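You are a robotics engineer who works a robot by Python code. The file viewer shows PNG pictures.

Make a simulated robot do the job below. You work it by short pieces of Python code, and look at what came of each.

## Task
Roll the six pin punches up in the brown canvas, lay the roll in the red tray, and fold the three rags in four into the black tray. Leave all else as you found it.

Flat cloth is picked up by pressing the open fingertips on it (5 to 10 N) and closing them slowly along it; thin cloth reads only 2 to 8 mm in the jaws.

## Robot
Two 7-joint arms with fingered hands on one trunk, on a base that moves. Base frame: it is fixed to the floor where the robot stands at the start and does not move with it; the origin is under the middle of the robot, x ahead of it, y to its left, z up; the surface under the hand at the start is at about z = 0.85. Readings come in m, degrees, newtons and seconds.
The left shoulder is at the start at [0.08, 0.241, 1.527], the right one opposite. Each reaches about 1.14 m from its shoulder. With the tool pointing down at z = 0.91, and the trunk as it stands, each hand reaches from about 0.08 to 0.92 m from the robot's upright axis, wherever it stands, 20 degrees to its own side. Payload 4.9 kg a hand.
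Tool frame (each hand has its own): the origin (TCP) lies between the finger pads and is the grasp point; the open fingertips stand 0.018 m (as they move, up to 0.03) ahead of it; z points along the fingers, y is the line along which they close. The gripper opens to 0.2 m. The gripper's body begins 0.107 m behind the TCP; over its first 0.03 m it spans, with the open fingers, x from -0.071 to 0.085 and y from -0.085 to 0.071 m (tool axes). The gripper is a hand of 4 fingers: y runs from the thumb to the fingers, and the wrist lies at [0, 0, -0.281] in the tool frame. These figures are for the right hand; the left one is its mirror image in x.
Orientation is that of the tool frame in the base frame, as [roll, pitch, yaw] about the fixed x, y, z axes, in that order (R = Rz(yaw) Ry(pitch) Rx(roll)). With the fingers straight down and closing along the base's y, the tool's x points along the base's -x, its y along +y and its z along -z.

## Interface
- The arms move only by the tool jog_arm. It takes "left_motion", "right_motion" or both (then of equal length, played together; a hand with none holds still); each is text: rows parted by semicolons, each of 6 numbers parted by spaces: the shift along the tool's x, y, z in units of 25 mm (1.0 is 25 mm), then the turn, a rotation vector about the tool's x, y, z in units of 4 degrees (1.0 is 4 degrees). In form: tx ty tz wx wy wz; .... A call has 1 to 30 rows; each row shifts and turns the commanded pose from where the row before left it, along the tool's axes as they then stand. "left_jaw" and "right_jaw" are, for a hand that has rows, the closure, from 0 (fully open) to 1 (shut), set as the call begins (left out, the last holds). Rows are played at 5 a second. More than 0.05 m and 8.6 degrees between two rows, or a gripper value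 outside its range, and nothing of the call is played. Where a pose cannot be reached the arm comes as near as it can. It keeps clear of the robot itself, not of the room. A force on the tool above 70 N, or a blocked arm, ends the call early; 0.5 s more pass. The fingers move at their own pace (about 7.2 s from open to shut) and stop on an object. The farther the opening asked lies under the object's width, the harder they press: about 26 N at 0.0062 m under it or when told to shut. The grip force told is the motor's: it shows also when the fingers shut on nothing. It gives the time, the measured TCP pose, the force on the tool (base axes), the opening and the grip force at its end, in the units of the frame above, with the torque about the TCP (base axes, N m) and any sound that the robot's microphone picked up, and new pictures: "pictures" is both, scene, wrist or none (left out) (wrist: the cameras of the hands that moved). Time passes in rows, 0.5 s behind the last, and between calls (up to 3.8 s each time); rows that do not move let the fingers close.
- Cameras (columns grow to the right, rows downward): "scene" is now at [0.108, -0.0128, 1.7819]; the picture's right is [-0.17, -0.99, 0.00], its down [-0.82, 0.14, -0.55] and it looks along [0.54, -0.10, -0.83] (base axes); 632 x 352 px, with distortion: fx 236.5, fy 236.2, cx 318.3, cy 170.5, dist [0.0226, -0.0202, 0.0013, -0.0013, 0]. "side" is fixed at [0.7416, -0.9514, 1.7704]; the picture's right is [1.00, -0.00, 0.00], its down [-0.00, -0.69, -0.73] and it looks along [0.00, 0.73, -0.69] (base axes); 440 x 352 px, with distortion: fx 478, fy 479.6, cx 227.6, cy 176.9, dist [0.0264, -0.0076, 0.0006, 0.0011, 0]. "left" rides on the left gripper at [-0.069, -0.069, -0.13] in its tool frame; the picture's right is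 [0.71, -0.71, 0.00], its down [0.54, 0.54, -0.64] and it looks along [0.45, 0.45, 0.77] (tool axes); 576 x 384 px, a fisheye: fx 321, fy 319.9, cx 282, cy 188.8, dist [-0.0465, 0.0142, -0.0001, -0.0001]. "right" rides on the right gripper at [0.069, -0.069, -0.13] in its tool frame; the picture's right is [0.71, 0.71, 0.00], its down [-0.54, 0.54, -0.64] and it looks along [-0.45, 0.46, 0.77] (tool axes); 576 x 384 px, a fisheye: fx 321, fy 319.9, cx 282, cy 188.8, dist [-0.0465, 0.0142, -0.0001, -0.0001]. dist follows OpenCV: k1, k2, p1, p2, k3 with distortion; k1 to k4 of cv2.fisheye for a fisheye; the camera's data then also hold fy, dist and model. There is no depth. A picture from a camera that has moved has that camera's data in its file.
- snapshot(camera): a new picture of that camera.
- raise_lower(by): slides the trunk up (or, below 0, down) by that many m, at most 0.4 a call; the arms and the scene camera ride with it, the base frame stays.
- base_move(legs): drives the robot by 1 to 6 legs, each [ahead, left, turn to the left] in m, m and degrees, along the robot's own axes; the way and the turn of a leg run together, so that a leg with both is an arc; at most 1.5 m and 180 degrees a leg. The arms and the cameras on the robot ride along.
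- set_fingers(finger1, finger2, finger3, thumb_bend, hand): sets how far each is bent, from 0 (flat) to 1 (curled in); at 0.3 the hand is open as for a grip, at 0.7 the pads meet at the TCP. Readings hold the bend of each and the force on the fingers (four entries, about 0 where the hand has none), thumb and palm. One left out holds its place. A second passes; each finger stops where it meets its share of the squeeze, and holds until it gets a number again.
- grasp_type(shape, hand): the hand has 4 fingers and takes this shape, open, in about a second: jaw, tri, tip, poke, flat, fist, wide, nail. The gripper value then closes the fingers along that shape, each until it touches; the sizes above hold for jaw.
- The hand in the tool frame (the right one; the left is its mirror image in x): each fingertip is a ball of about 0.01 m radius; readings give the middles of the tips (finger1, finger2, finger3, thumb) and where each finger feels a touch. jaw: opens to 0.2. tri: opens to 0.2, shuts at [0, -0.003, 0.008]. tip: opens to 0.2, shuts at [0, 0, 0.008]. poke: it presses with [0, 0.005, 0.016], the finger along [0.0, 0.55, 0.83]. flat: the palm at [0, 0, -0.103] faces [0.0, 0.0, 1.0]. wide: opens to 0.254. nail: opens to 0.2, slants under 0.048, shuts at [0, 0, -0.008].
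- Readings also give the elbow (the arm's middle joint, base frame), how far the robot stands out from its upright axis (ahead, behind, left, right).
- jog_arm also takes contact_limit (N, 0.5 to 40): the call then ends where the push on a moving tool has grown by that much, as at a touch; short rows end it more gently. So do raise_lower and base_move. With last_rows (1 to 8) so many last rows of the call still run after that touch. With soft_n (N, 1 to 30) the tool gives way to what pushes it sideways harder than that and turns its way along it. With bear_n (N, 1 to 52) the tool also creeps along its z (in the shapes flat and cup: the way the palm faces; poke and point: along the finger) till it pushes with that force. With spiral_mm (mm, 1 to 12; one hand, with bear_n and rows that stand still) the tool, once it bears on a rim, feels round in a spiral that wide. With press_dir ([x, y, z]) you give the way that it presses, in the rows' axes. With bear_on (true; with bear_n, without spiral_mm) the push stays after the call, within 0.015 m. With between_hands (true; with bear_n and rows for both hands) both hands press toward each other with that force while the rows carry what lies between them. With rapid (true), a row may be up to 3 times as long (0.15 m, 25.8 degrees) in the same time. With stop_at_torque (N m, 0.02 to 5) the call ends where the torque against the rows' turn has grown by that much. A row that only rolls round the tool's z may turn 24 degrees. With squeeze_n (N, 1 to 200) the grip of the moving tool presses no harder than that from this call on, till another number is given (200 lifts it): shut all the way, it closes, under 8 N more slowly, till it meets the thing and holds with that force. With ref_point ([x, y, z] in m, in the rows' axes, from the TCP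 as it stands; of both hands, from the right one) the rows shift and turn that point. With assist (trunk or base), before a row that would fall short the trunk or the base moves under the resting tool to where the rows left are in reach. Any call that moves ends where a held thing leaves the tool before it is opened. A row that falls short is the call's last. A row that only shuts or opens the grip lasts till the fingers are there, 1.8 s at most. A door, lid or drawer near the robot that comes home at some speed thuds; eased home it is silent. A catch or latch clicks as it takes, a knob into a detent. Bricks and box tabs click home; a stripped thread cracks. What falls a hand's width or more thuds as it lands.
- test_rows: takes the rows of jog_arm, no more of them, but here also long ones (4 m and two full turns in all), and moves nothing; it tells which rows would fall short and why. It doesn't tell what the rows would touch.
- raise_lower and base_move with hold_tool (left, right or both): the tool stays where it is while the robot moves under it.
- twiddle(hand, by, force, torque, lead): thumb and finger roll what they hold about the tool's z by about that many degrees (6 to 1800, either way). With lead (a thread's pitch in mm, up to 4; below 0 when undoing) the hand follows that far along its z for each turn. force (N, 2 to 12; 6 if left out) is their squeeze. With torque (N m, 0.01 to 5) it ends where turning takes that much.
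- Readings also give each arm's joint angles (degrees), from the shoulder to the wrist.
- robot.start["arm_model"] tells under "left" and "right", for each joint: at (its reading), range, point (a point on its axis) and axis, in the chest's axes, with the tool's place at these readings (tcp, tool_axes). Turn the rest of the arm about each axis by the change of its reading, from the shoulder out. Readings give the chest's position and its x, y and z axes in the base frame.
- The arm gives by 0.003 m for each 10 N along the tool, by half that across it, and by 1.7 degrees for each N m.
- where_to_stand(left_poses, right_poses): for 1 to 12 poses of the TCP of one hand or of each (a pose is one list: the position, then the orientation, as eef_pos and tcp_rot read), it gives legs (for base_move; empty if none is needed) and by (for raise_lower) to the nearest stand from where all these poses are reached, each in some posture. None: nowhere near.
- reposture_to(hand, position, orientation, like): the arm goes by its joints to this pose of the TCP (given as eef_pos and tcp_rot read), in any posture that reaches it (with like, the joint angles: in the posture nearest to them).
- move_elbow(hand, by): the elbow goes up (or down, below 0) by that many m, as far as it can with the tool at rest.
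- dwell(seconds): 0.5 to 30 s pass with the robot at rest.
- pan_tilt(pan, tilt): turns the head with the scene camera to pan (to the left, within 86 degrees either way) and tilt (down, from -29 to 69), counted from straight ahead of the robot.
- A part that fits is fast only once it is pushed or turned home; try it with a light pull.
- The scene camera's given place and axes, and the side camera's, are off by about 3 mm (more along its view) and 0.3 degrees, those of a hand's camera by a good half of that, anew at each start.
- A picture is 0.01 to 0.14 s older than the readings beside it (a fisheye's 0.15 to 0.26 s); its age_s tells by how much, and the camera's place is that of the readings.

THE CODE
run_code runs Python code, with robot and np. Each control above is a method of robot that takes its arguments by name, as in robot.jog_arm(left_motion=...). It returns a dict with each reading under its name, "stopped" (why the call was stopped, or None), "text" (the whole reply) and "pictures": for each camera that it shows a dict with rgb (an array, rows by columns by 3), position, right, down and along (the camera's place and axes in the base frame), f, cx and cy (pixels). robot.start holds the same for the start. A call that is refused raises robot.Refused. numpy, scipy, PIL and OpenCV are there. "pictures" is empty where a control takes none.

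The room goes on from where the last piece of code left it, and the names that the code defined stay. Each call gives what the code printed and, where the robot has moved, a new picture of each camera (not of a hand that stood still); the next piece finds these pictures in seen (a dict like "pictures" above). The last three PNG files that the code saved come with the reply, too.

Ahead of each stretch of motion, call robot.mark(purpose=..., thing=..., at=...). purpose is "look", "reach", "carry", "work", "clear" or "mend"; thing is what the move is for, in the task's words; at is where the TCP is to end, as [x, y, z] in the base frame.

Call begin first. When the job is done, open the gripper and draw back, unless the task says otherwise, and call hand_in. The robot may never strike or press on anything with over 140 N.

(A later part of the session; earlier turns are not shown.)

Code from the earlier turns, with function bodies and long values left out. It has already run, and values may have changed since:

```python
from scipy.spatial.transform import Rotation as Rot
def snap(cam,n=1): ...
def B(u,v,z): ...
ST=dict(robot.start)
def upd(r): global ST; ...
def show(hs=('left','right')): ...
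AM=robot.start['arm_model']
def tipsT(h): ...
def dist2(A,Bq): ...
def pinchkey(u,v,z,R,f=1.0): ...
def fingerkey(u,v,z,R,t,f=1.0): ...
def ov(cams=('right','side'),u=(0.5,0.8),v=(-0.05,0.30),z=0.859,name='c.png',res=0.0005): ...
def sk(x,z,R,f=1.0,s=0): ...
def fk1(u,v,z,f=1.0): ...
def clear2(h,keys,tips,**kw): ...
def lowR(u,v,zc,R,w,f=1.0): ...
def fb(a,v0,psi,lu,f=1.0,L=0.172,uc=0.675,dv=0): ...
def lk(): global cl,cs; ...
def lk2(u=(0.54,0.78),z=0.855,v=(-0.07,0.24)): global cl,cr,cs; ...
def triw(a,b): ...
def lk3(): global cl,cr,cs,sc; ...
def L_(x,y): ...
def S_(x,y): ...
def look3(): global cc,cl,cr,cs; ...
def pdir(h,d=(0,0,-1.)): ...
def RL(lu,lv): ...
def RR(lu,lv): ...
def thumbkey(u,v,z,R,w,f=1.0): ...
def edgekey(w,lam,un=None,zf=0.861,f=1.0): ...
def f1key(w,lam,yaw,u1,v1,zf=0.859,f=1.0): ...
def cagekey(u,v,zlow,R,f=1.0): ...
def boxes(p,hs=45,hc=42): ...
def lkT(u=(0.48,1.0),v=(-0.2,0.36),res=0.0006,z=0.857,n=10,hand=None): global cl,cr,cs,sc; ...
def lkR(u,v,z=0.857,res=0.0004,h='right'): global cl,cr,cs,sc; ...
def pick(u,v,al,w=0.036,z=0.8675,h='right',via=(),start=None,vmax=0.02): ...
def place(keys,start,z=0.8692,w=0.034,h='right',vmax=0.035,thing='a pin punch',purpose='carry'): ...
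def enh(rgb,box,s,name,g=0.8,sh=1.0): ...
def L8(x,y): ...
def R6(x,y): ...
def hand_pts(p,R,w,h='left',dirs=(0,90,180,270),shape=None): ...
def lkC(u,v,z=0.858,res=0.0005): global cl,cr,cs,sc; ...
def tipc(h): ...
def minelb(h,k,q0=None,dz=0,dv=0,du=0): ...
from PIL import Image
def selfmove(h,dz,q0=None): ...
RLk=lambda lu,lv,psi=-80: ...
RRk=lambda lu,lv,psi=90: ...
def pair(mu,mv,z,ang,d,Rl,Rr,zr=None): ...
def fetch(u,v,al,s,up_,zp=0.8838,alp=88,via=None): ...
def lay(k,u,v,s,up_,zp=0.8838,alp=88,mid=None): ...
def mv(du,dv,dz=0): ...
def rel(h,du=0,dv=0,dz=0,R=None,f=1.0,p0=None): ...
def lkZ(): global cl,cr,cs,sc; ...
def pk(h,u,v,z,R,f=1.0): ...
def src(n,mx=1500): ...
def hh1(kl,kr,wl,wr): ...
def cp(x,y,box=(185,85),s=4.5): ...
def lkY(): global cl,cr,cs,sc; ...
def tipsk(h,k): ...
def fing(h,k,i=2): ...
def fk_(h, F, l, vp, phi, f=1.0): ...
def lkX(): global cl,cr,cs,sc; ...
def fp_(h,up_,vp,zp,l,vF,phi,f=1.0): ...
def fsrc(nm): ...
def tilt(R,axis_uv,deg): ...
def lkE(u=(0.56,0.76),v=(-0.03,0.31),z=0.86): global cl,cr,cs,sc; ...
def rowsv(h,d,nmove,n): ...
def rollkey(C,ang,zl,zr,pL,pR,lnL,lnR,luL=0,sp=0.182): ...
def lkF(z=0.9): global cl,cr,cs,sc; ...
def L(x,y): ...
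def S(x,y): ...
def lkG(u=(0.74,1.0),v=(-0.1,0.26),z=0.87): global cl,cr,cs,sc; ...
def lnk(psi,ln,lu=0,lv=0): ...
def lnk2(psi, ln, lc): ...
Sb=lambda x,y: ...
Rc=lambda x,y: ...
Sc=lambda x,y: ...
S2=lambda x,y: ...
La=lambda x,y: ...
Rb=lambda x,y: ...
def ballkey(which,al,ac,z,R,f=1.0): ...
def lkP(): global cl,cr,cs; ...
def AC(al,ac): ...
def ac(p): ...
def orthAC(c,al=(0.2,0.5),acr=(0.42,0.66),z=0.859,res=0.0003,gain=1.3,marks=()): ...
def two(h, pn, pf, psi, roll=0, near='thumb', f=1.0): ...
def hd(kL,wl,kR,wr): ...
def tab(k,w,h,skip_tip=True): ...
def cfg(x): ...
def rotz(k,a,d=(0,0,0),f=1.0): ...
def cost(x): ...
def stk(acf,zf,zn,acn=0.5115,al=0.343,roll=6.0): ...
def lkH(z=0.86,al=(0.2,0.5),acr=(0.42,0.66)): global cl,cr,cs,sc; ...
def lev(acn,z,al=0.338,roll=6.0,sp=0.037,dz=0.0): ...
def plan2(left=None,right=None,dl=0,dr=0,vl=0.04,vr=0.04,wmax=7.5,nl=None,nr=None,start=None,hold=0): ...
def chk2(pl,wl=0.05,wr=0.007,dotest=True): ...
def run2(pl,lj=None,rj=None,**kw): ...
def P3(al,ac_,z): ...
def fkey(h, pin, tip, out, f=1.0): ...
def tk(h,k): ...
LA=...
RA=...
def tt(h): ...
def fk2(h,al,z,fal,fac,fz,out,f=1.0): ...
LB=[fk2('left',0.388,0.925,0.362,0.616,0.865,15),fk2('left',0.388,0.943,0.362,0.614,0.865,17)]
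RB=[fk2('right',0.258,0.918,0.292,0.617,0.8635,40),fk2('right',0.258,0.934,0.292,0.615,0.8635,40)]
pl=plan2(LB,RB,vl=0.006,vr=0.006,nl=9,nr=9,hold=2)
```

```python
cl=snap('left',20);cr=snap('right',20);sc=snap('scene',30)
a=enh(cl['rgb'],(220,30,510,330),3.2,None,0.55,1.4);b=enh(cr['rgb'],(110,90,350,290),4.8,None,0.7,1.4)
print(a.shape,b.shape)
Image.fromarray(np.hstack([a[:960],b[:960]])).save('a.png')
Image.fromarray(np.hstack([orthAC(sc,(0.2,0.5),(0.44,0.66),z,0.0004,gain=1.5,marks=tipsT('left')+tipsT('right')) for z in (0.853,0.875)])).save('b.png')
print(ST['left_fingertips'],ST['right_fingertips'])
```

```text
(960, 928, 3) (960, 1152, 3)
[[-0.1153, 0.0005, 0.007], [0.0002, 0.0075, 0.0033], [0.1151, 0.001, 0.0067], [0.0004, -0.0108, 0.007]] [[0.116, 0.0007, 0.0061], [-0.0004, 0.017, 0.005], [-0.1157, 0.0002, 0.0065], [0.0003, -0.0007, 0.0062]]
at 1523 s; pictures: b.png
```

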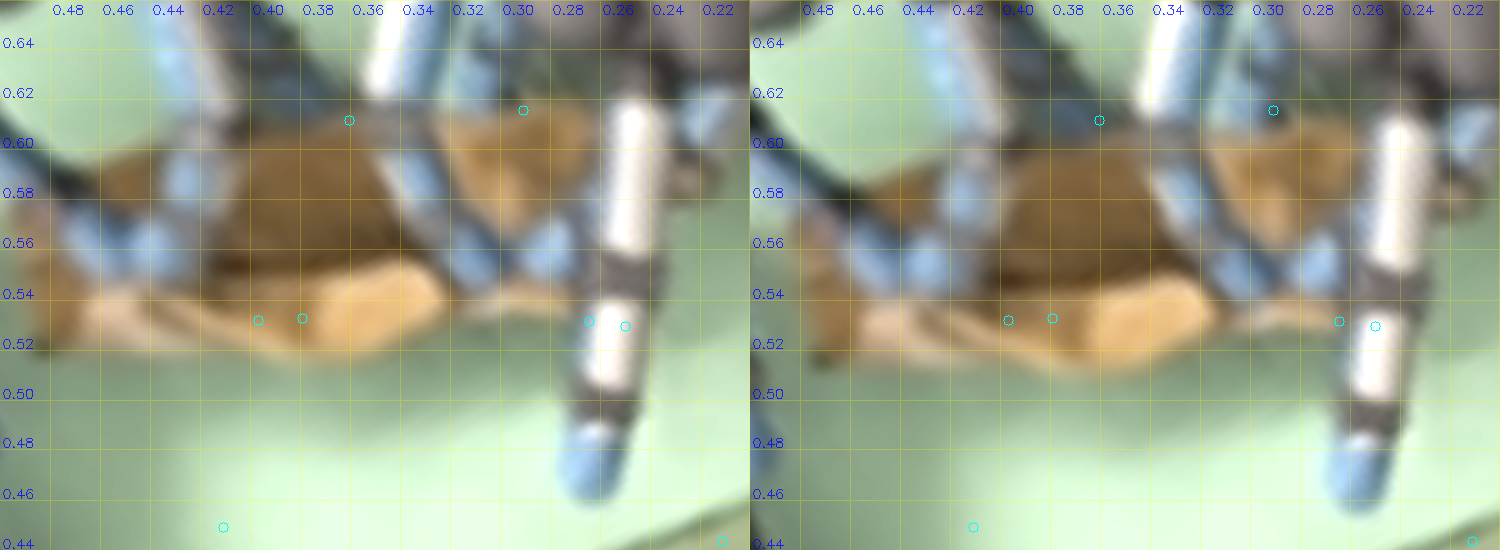

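```python
print(AM['left']['range'])
for oL in(17,25,35):
    LB=[fk2('left',0.388,0.965,0.362,0.612,0.8645,oL)]
    RB=[fk2('right',0.257,0.958,0.292,0.614,0.8635,38)]
    print(oL,np.round(tk('left',LB[0]),3).tolist(),np.round(tk('right',RB[0]),3).tolist())
    pl=plan2(LB,RB,vl=0.004,vr=0.004,nl=9,nr=9,hold=0);chk2(pl,0.007,0.007)
Image.fromarray(np.hstack([a[:960,:900],b[:960,:1050]])).save('a.png')
```

```text
[[-107.0, 107.0], [-66.0, 124.0], [-147.0, 147.0], [2.0, 147.0], [-164.0, 164.0], [-115.0, 115.0], [-172.0, 172.0]]
17 [[0.41, 0.509, 1.065], [0.379, 0.562, 0.967], [0.362, 0.612, 0.864], [0.397, 0.563, 0.963]] [[0.208, 0.498, 1.046], [0.265, 0.557, 0.962], [0.292, 0.614, 0.864], [0.249, 0.556, 0.954]]
hand-hand [27, 25, 22, 20, 17, 14, 11, 8, 5, 3, 1, 1]
left black,red,table,lf,bf [ 85.4 124.4 -14.7 321.2 191.8] [ 0 11 11  0 11]
   elbow v 0.057 0.245 q [ -19.   59. -119.   11.   95. -112. -114.]
right black,red,table,lf,bf [234.2 133.4 -12.9 504.1 256.1] [ 0 10 10 10 10]
   elbow v -0.39 -0.322 q [  16.   75. -148.   69.    8.   56.   98.]
left hand would fall short: row 10 (row 10: the arm is stretched; short by 0.003 m and 2.0 degrees; the last pose is in reach with the trunk moved by -0.05 m; with assist the robot looks for a place from which the rows are in reach)
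25 [[0.409, 0.51, 1.066], [0.379, 0.564, 0.968], [0.362, 0.612, 0.864], [0.397, 0.562, 0.962]] [[0.208, 0.498, 1.046], [0.265, 0.557, 0.962], [0.292, 0.614, 0.864], [0.249, 0.556, 0.954]]
hand-hand [27, 25, 23, 21, 19, 17, 15, 13, 11, 9, 8, 8]
left black,red,table,lf,bf [ 85.  118.3 -15.3 320.6 171.1] [ 0 11 11  0 11]
   elbow v 0.074 0.245 q [ -16.   60. -119.   11.  101. -113. -113.]
right black,red,table,lf,bf [234.2 133.4 -12.9 504.1 256.1] [ 0 10 10 10 10]
   elbow v -0.39 -0.322 q [  16.   75. -148.   69.    8.   56.   98.]
left hand would fall short: row 9, 10 (row 9: the arm is stretched; short by 0.003 m and 2.0 degrees; the last pose is in reach with the trunk moved by -0.1 m; with assist the robot looks for a place from which the rows are in reach)
35 [[0.409, 0.511, 1.066], [0.38, 0.565, 0.968], [0.362, 0.612, 0.864], [0.396, 0.561, 0.962]] [[0.208, 0.498, 1.046], [0.265, 0.557, 0.962], [0.292, 0.614, 0.864], [0.249, 0.556, 0.954]]
hand-hand [27, 26, 25, 24, 22, 21, 20, 19, 18, 18, 18, 19]
left black,red,table,lf,bf [ 84.6 112.2 -16.3 319.8 151.9] [ 0 11 11  0 11]
   elbow v 0.096 0.245 q [ -13.   61. -127.   11.  115. -113. -111.]
right black,red,table,lf,bf [234.2 133.4 -12.9 504.1 256.1] [ 0 10 10 10 10]
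   elbow v -0.39 -0.322 q [  16.   75. -148.   69.    8.   56.   98.]
left hand would fall short: row 7, 8, 9, 10 (row 7: the arm is stretched; short by 0.004 m and 2.0 degrees; the last pose is in reach with the trunk moved by -0.15 m; with assist the robot looks for a place from which the rows are in reach)
at 1523 s; pictures: scene, side, a.png
```

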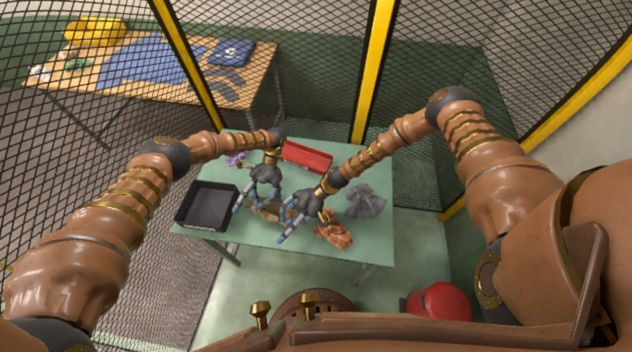

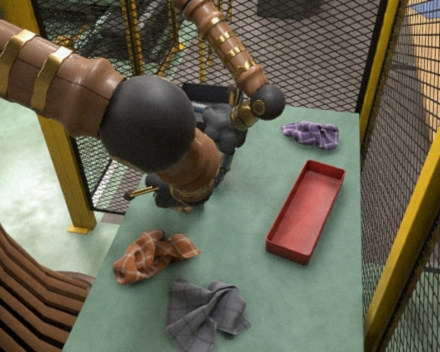

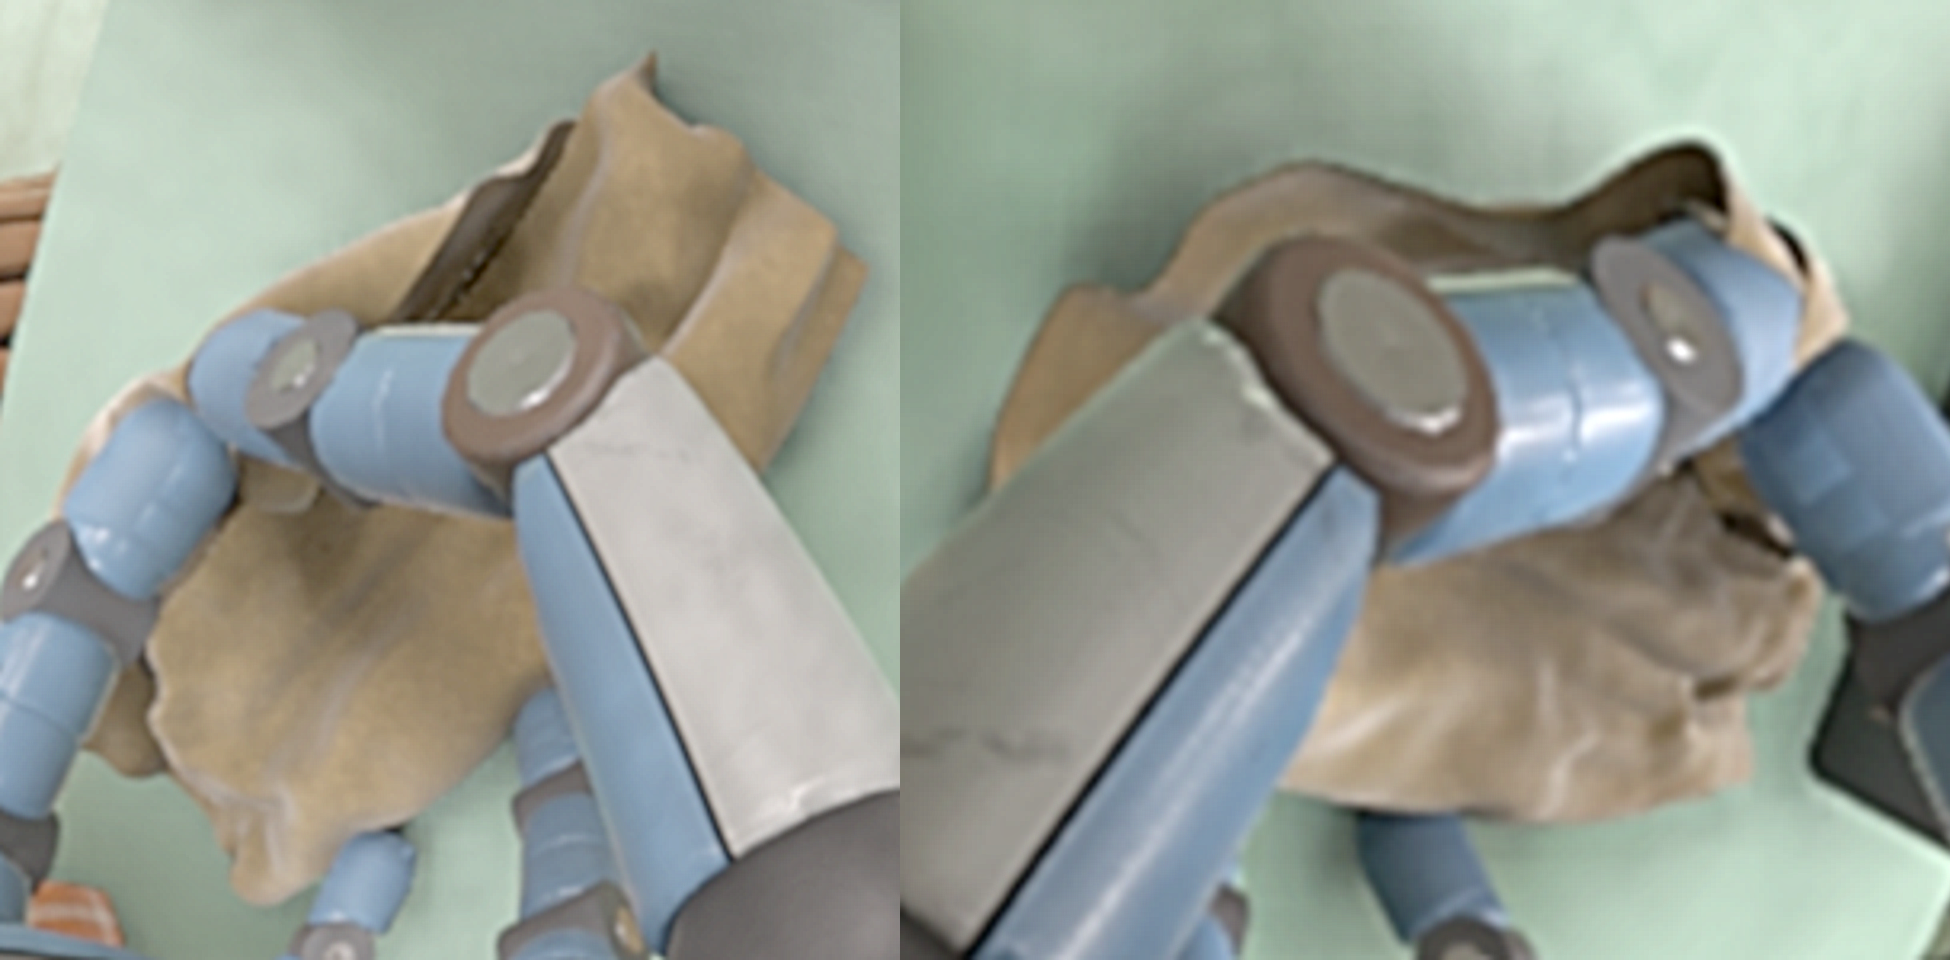

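```python
r=upd(robot.raise_lower(by=-0.09,hold_tool='both'));show()
for h in('left','right'): print(tt(h))
LB=[fk2('left',0.388,0.964,0.365,0.612,0.8655,28)]
RB=[fk2('right',0.257,0.957,0.289,0.614,0.8645,41)]
pl=plan2(LB,RB,vl=0.004,vr=0.004,nl=9,nr=9,hold=2);chk2(pl,0.007,0.007)
```

```text
t 1524.7 stopped None
left uvz [0.6407 0.1578 0.9449] psi,lu,lv [-122.3   43.6  -11.9] F [1.1, -2.2, 1.1] w 0.0089 grip 11.1 ff [0.0, 0.0, 1.7, 0.0, 0.1, 0.0] 
    elbow [0.5271 0.3042 1.353 ] q [16.0, 73.6, -115.5, 68.5, 100.3, -102.3, -84.8]
right uvz [0.5879 0.03   0.9331] psi,lu,lv [ 79.2  30.3 -42.8] F [2.0, 1.2, -1.3] w 0.0069 grip 26.0 ff [0.1, 0.1, 0.1, 0.0, 0.0, 0.0] 
    elbow [ 0.7448 -0.4125  1.429 ] q [27.9, 85.6, -142.7, 103.2, 9.2, 17.8, 90.4]
[[0.4097, 0.4492, 1.0197], [0.3793, 0.5313, 0.9437], [0.3621, 0.6109, 0.8628], [0.3964, 0.5311, 0.9375]]
[[0.2114, 0.4433, 0.996], [0.2648, 0.5313, 0.9392], [0.2913, 0.6156, 0.8632], [0.2503, 0.5294, 0.9291]]
hand-hand [27, 26, 26, 25, 24, 23, 23, 22, 21, 21, 22, 22, 22]
left black,red,table,lf,bf [ 84.4 119.6 -14.4 319.5 164.1] [ 0 10 10  0 10]
   elbow v 0.137 0.294 q [  -9.   71. -137.   27.  126. -116. -105.]
right black,red,table,lf,bf [233.8 141.5 -11.3 505.8 282.7] [0 9 9 0 9]
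   elbow v -0.408 -0.381 q [  24.   85. -145.   89.   11.   44.   98.]
every row is in reach
at 1525 s; pictures: scene, side
```

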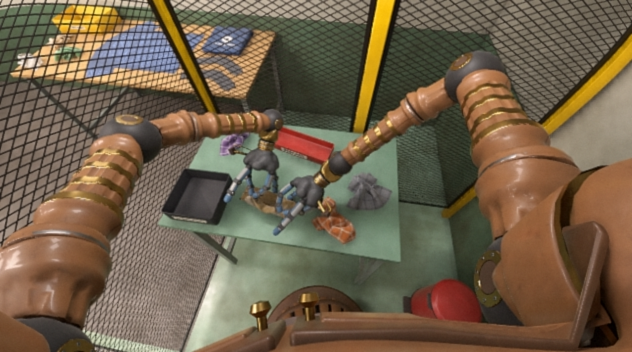

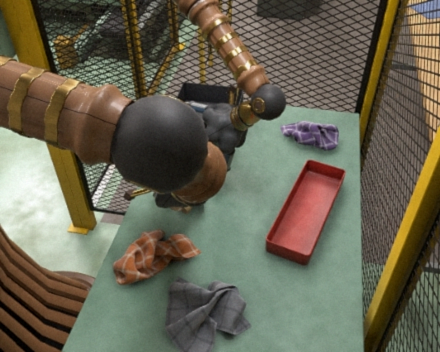

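```python
print(ST['left_fingertips'],{k:v for k,v in ST.items() if k.startswith('left_') and k not in('left_fingertips',)})
lkH(z=0.865)
```

```text
[[-0.1158, 0.0009, 0.0056], [-0.0001, 0.0071, 0.0039], [0.1144, -0.0002, 0.0063], [0.0004, -0.0108, 0.007]] {'left_eef_pos': [0.6586, 0.0407, 0.9449], 'left_tcp_rot': [163.6, 42.7, -49.0], 'left_wrist_force': [1.1, -2.2, 1.1], 'left_torque': [0.06, 0.0, -0.26], 'left_gripper_width': 0.0089, 'left_finger_force': 11.1, 'left_shape': 'tip', 'left_bend': [0.26, 0.72, 0.26, 0.69], 'left_finger forces': [0.0, 0.0, 1.7, 0.0, 0.1, 0.0], 'left_joint angles': [16.0, 73.6, -115.5, 68.5, 100.3, -102.3, -84.8], 'left_elbow': [0.573, 0.205, 1.353], 'left_mean force': [-0.07, -2.16, 1.24], 'left_touch': [None, None, [0.1243, -0.0057, 0.014], None]}
at 1525 s; pictures: a.png, b.png, e.png
```

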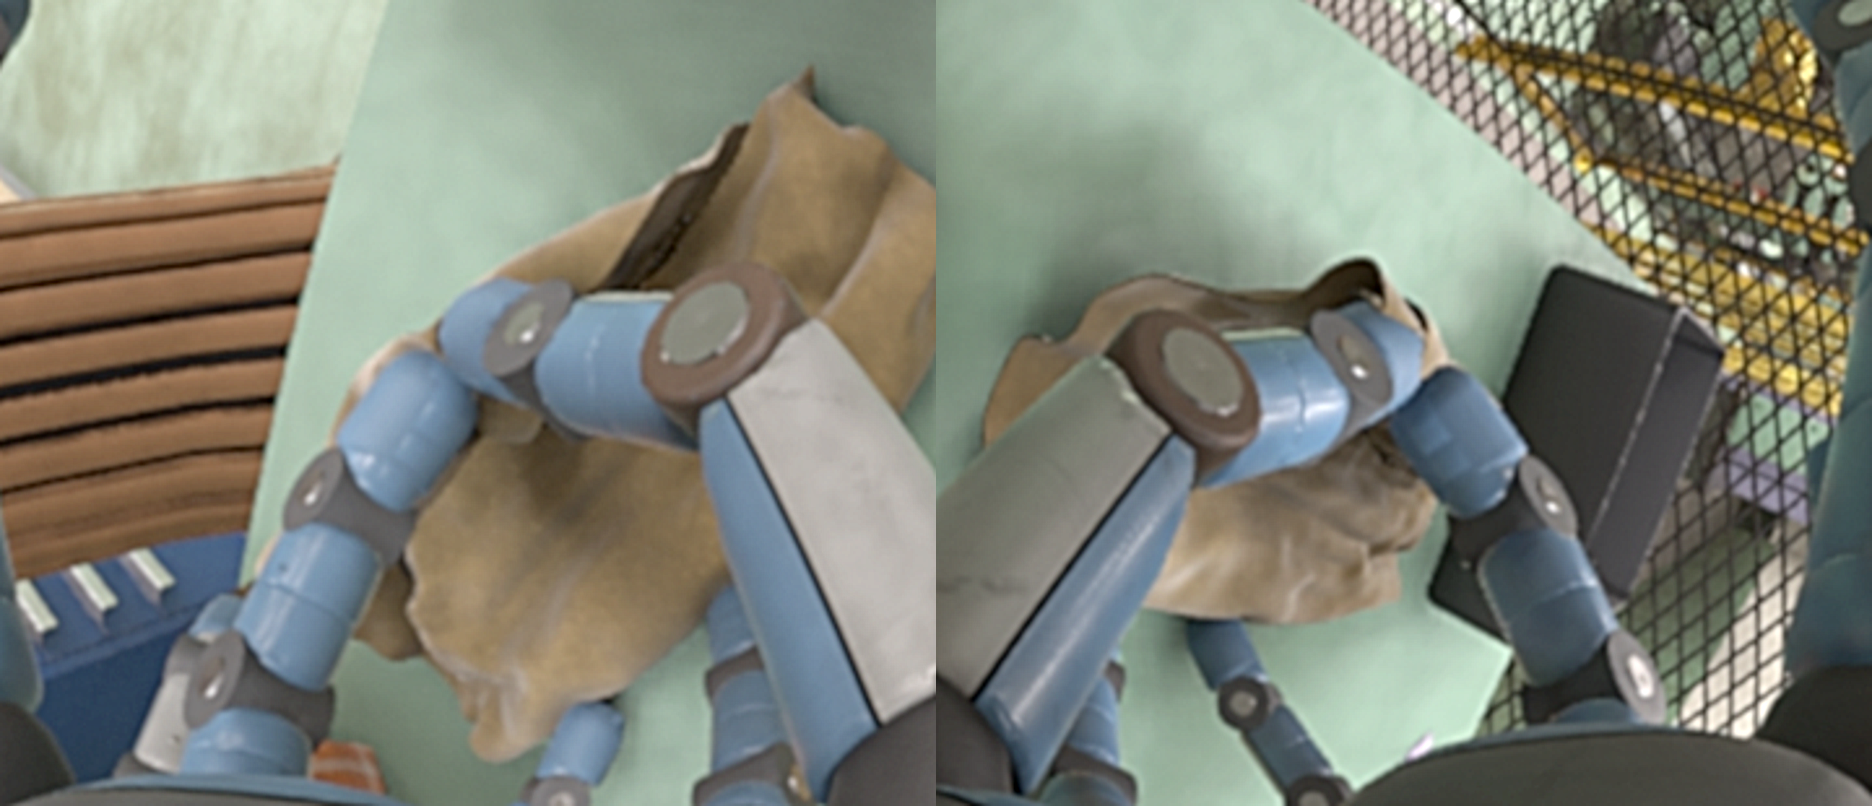

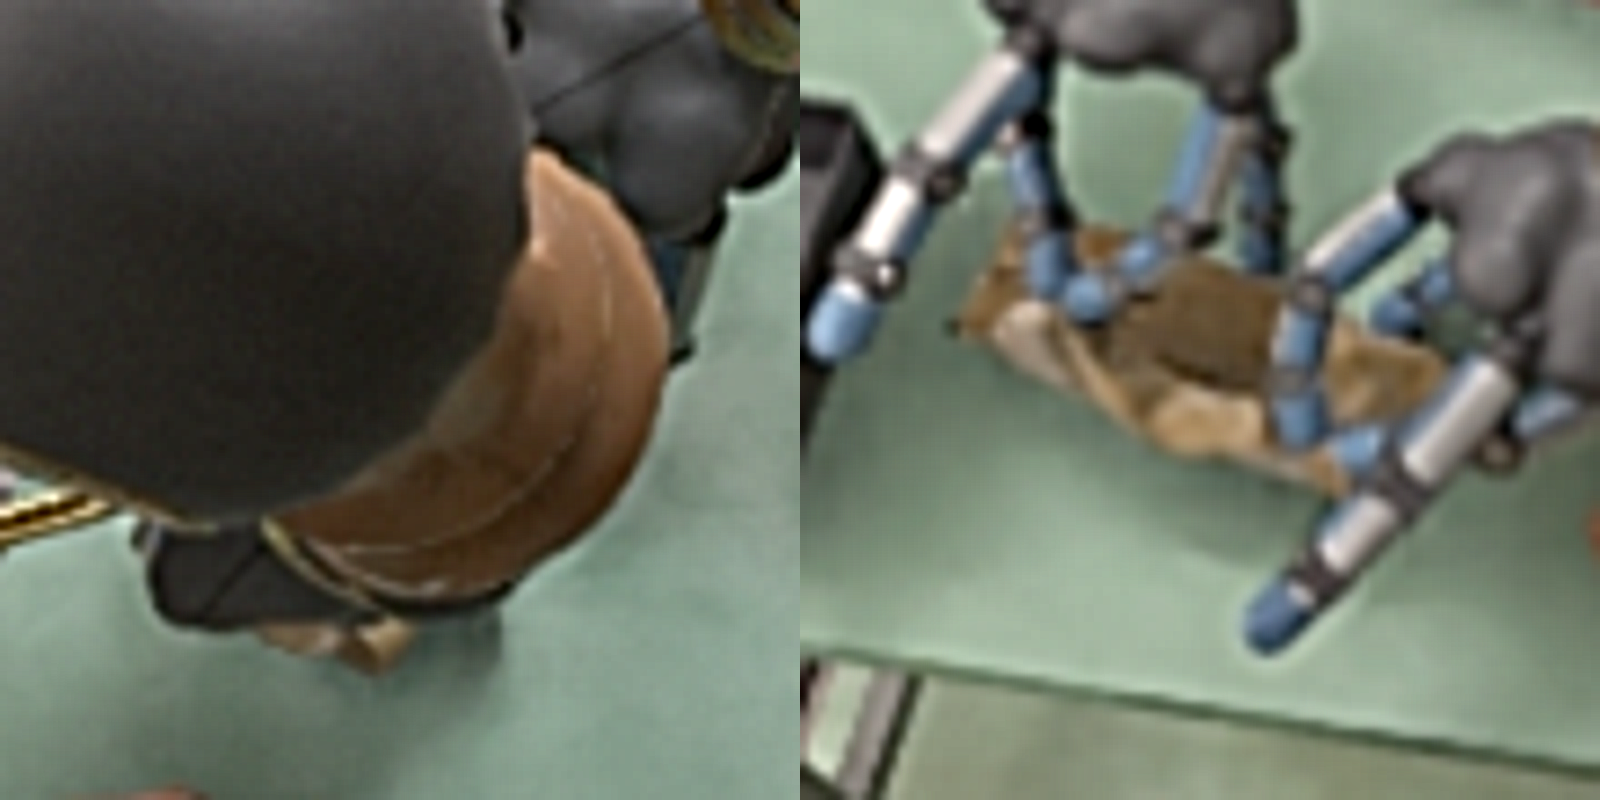

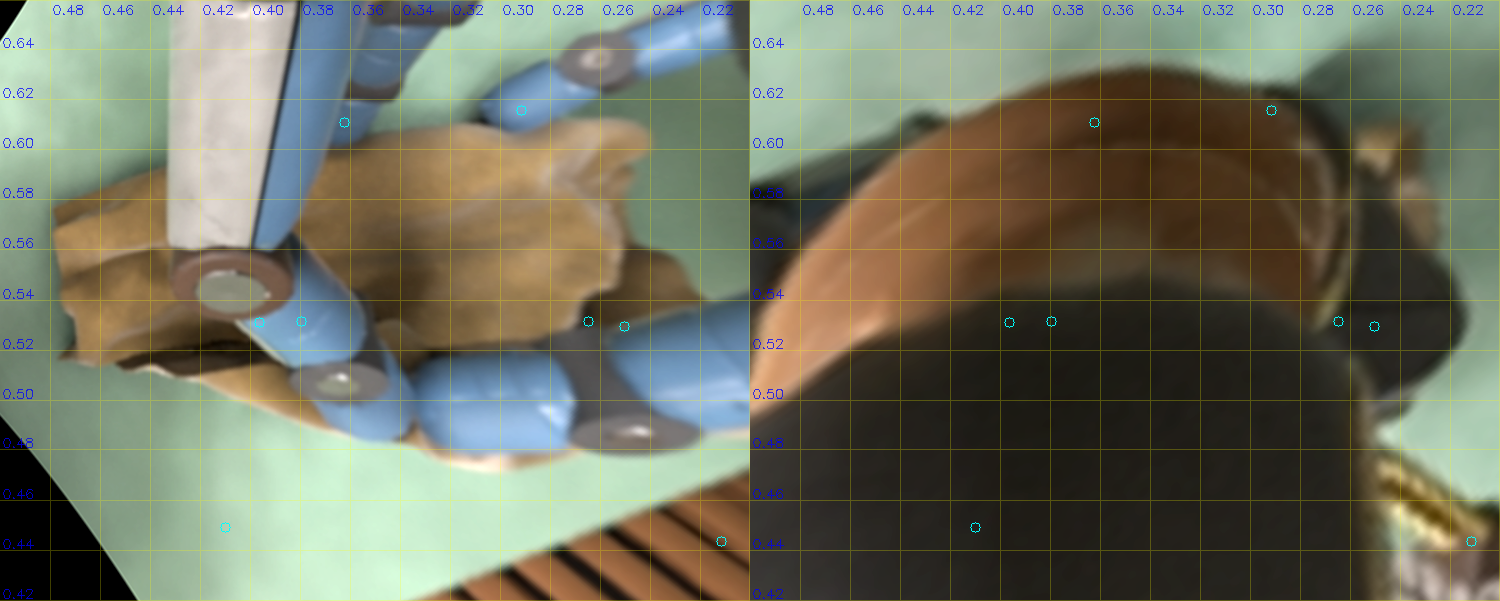

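```python
run2(pl)
for h in('left','right'): print(tt(h),ST[h+'_fingertips'])
lkH(z=0.865)
```

```text
t 1528.5 stopped None
left uvz [0.6678 0.1474 0.9665] psi,lu,lv [-118.8   61.3  -15.5] F [0.2, -2.7, 0.3] w 0.0089 grip 11.7 ff [0.0, 0.0, 0.0, 0.1, 0.0, 0.1] 
    elbow [0.5728 0.1478 1.338 ] q [-7.5, 73.6, -139.2, 32.6, 128.2, -113.9, -102.6]
right uvz [0.6074 0.0226 0.9556] psi,lu,lv [ 78.1  46.3 -42.3] F [4.4, -0.3, -0.1] w 0.0066 grip 26.2 ff [0.0, 0.0, 0.0, 0.0, 0.0, 0.0] 
    elbow [ 0.7417 -0.4069  1.408 ] q [27.5, 82.9, -140.2, 90.2, 1.6, 42.7, 104.7]
    err left [ 0.0002  0.0001 -0.0005] 0.6 rows 13
    err right [-0.0009  0.0011 -0.0004] 0.21 rows 13
    ['stops so far: 1']
[[0.4082, 0.5053, 1.0635], [0.3797, 0.5604, 0.9664], [0.3648, 0.6123, 0.8639], [0.3966, 0.5575, 0.9606]] [[-0.1151, 0.0001, 0.0055], [-0.0001, 0.0071, 0.0039], [0.1155, -0.0004, 0.006], [0.0004, -0.0108, 0.007]]
[[0.2116, 0.4862, 1.0397], [0.2655, 0.5503, 0.9601], [0.2899, 0.6125, 0.8641], [0.2499, 0.5492, 0.9527]] [[0.1143, -0.0007, 0.0069], [0.0001, 0.0167, 0.0067], [-0.1157, 0.0002, 0.0065], [0.0003, -0.0007, 0.0062]]
at 1532 s; pictures: scene, right, left, side, a.png, b.png, e.png
```

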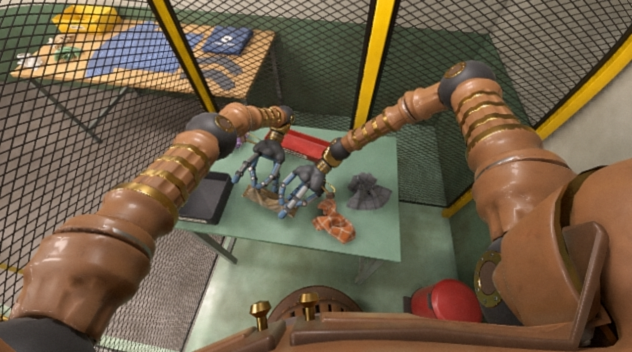

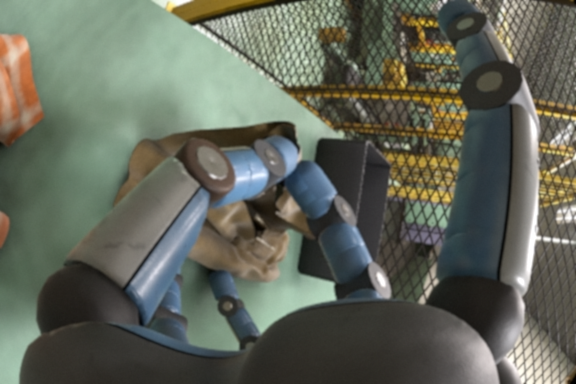

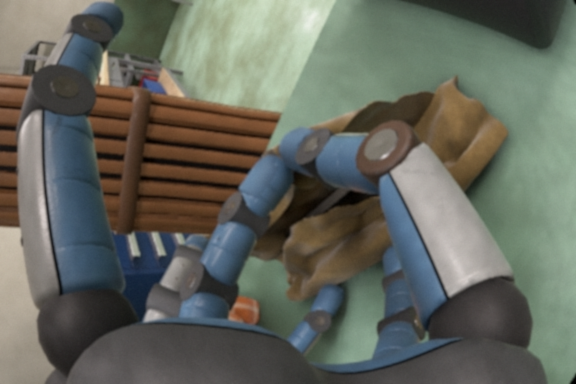

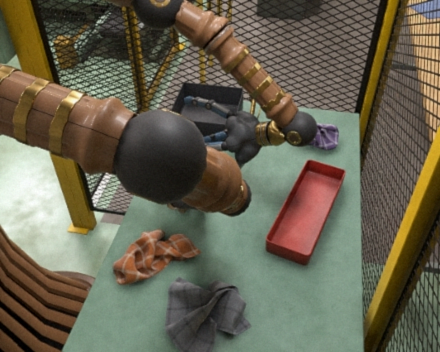

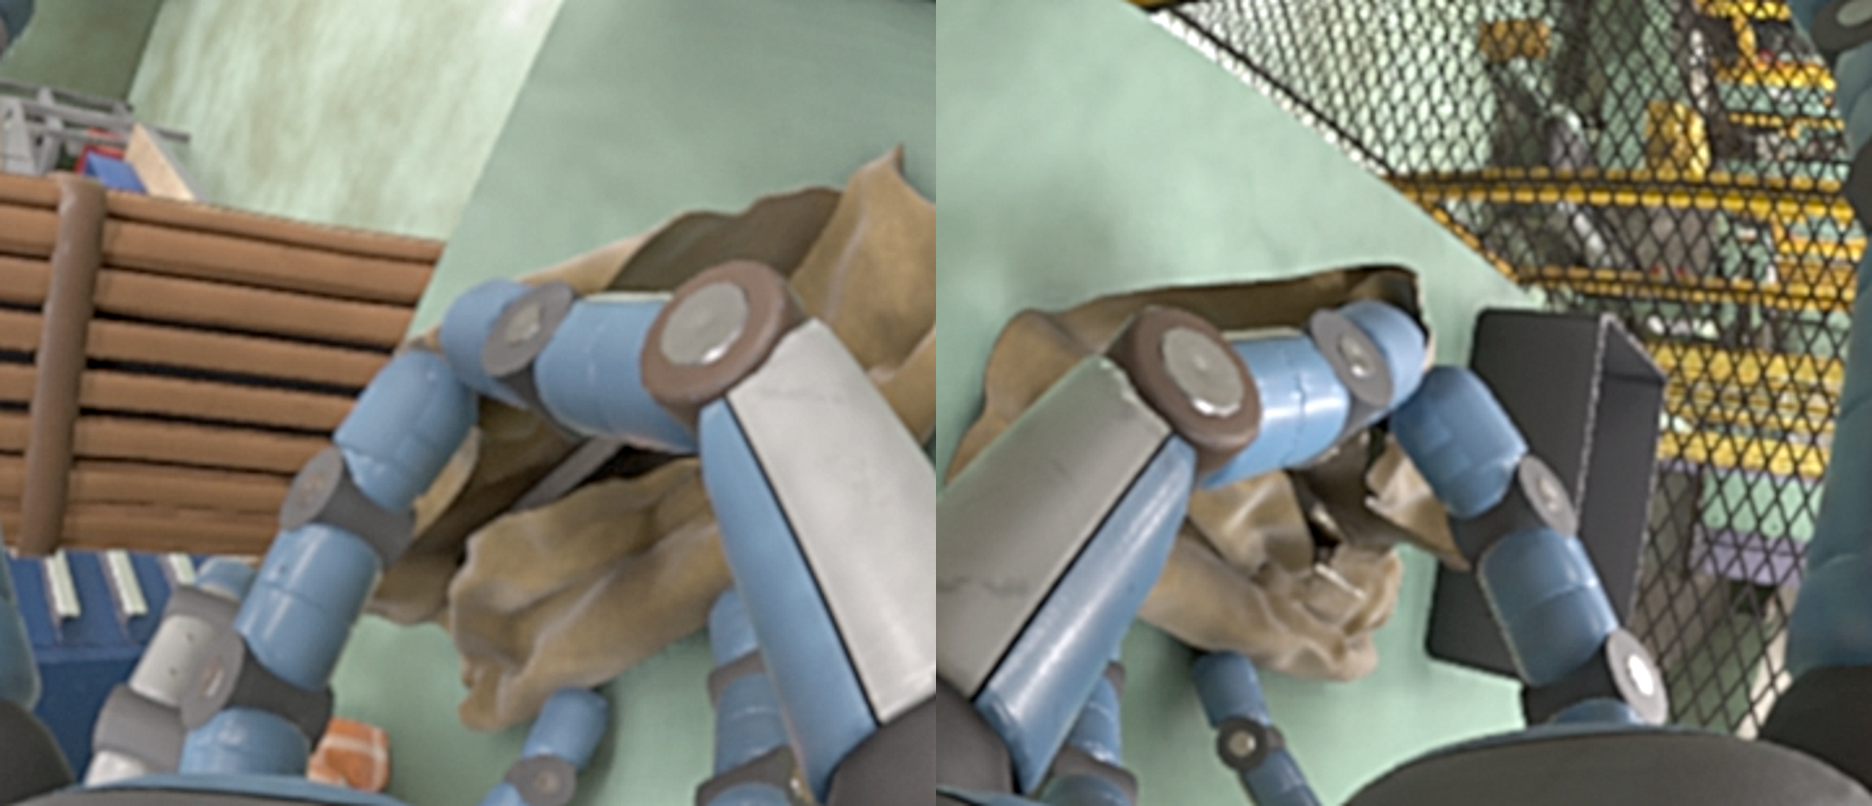

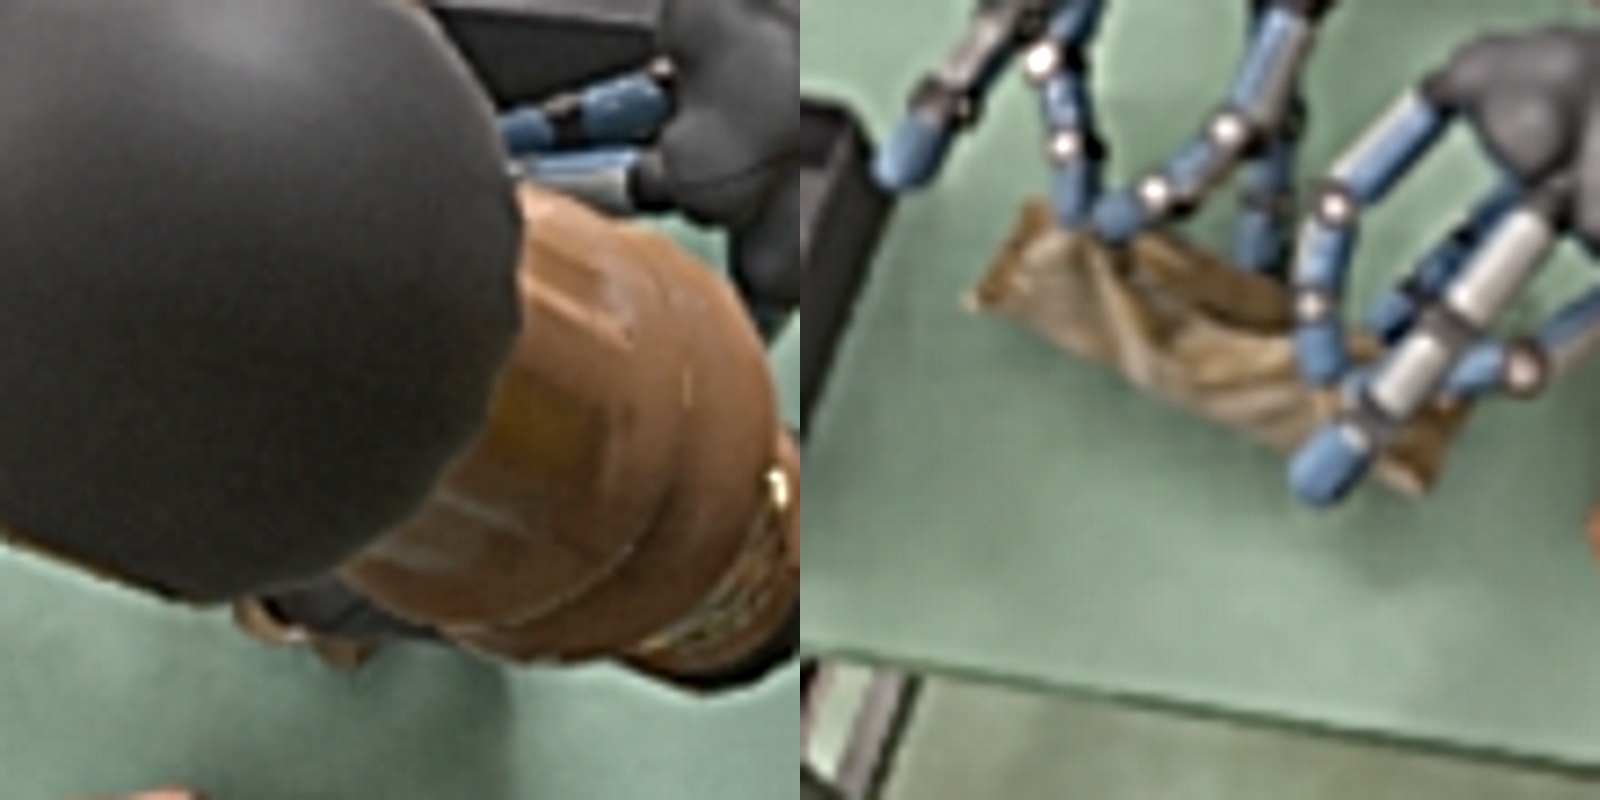

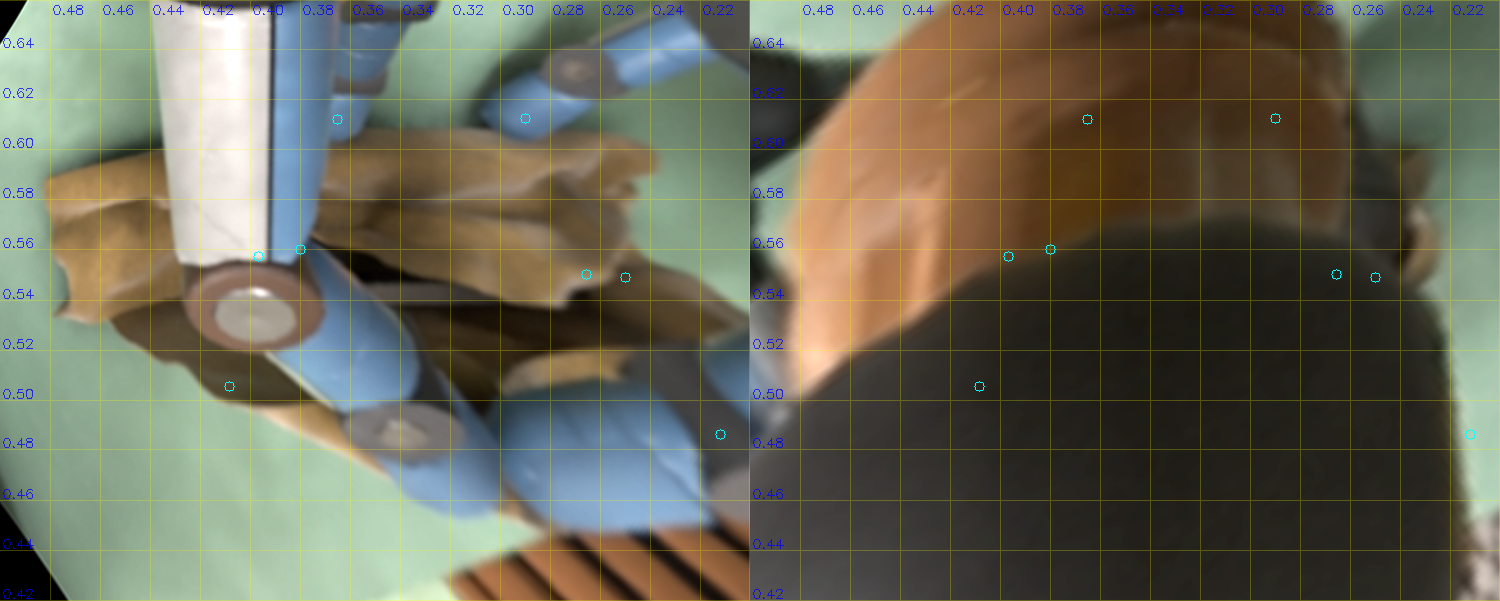

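```python
LC=[fkey('left',(0.388,0.570,0.945),(0.368,0.869),25),fkey('left',(0.390,0.596,0.921),(0.378,0.876),20),fkey('left',(0.392,0.624,0.895),(0.39,0.884),12,0.6)]
RC=[fkey('right',(0.257,0.564,0.939),(0.285,0.869),41),fkey('right',(0.256,0.592,0.917),(0.272,0.876),40),fkey('right',(0.255,0.62,0.893),(0.258,0.884),38,0.6)]
pl=plan2(LC,RC,vl=0.012,vr=0.012,nl=14,nr=14,hold=1);chk2(pl,0.007,0.007)
print(np.round(tk('left',LC[-1]),3).tolist(),np.round(tk('right',RC[-1]),3).tolist())
```

```text
hand-hand [24, 30, 37, 43, 48, 51, 54, 55, 55, 54, 54, 53, 53, 53, 53]
left black,red,table,lf,bf [ 85.9  33.7 -14.1 298.3 166. ] [ 5 13  0  7  0]
   elbow v 0.15 0.348 q [  20.   89. -134.   83.  113.  -48.  -80.]
right black,red,table,lf,bf [240.8  53.8 -10.4 510.9 289.7] [ 0 13  0  0  0]
   elbow v -0.471 -0.412 q [  31.   83. -144.  115.   -4.  -32.   94.]
every row is in reach
[[0.391, 0.509, 0.906], [0.384, 0.624, 0.898], [0.39, 0.739, 0.884], [0.4, 0.624, 0.892]] [[0.24, 0.507, 0.891], [0.262, 0.62, 0.898], [0.258, 0.736, 0.884], [0.248, 0.62, 0.888]]
at 1532 s; pictures: scene, side
```

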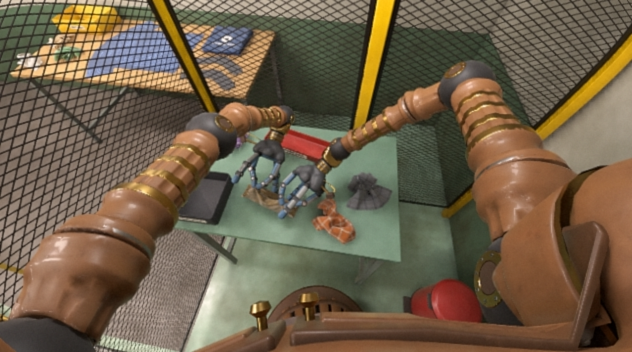

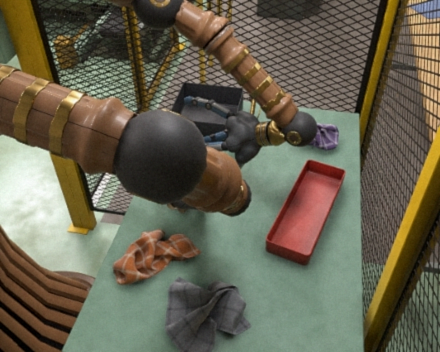

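```python
robot.mark(purpose='work',thing='brown canvas: wrap the near sheet over the pin punches',at=list(map(float,LC[-1][0])))
run2(pl)
for h in('left','right'): print(tt(h))
lkH(z=0.868,acr=(0.46,0.70))
```

```text
t 1536.7 stopped None
left uvz [0.7257 0.1292 0.9005] psi,lu,lv [-111.3    9.3    9.1] F [-0.5, -0.7, 0.7] w 0.0073 grip 11.5 ff [0.1, 0.0, 0.0, 0.1, 0.0, 0.0] 
    elbow [0.5036 0.372  1.43  ] q [24.5, 84.9, -127.2, 84.7, 103.5, -53.6, -76.2]
right uvz [ 0.6672 -0.0062  0.8931] psi,lu,lv [ 71.9 -10.  -36.9] F [0.7, -2.2, -1.8] w 0.0066 grip 25.9 ff [0.0, 0.0, 0.1, 0.0, 0.1, 0.0] 
    elbow [ 0.7384 -0.439   1.4121] q [31.4, 83.6, -144.0, 116.3, -4.8, -32.8, 94.5]
    err left [ 0.0001  0.0006 -0.0002] 0.36 rows 15
    err right [-0.0003 -0.0002 -0.    ] 0.25 rows 15
    ['stops so far: 1']
[[0.3904, 0.5091, 0.9058], [0.3842, 0.6239, 0.8982], [0.3915, 0.7382, 0.8837], [0.4011, 0.6238, 0.8914]]
[[0.239, 0.5064, 0.8908], [0.2612, 0.6184, 0.8993], [0.2577, 0.7356, 0.8845], [0.2477, 0.62, 0.8878]]
at 1537 s; pictures: scene, right, left, side, a.png, b.png, e.png
```

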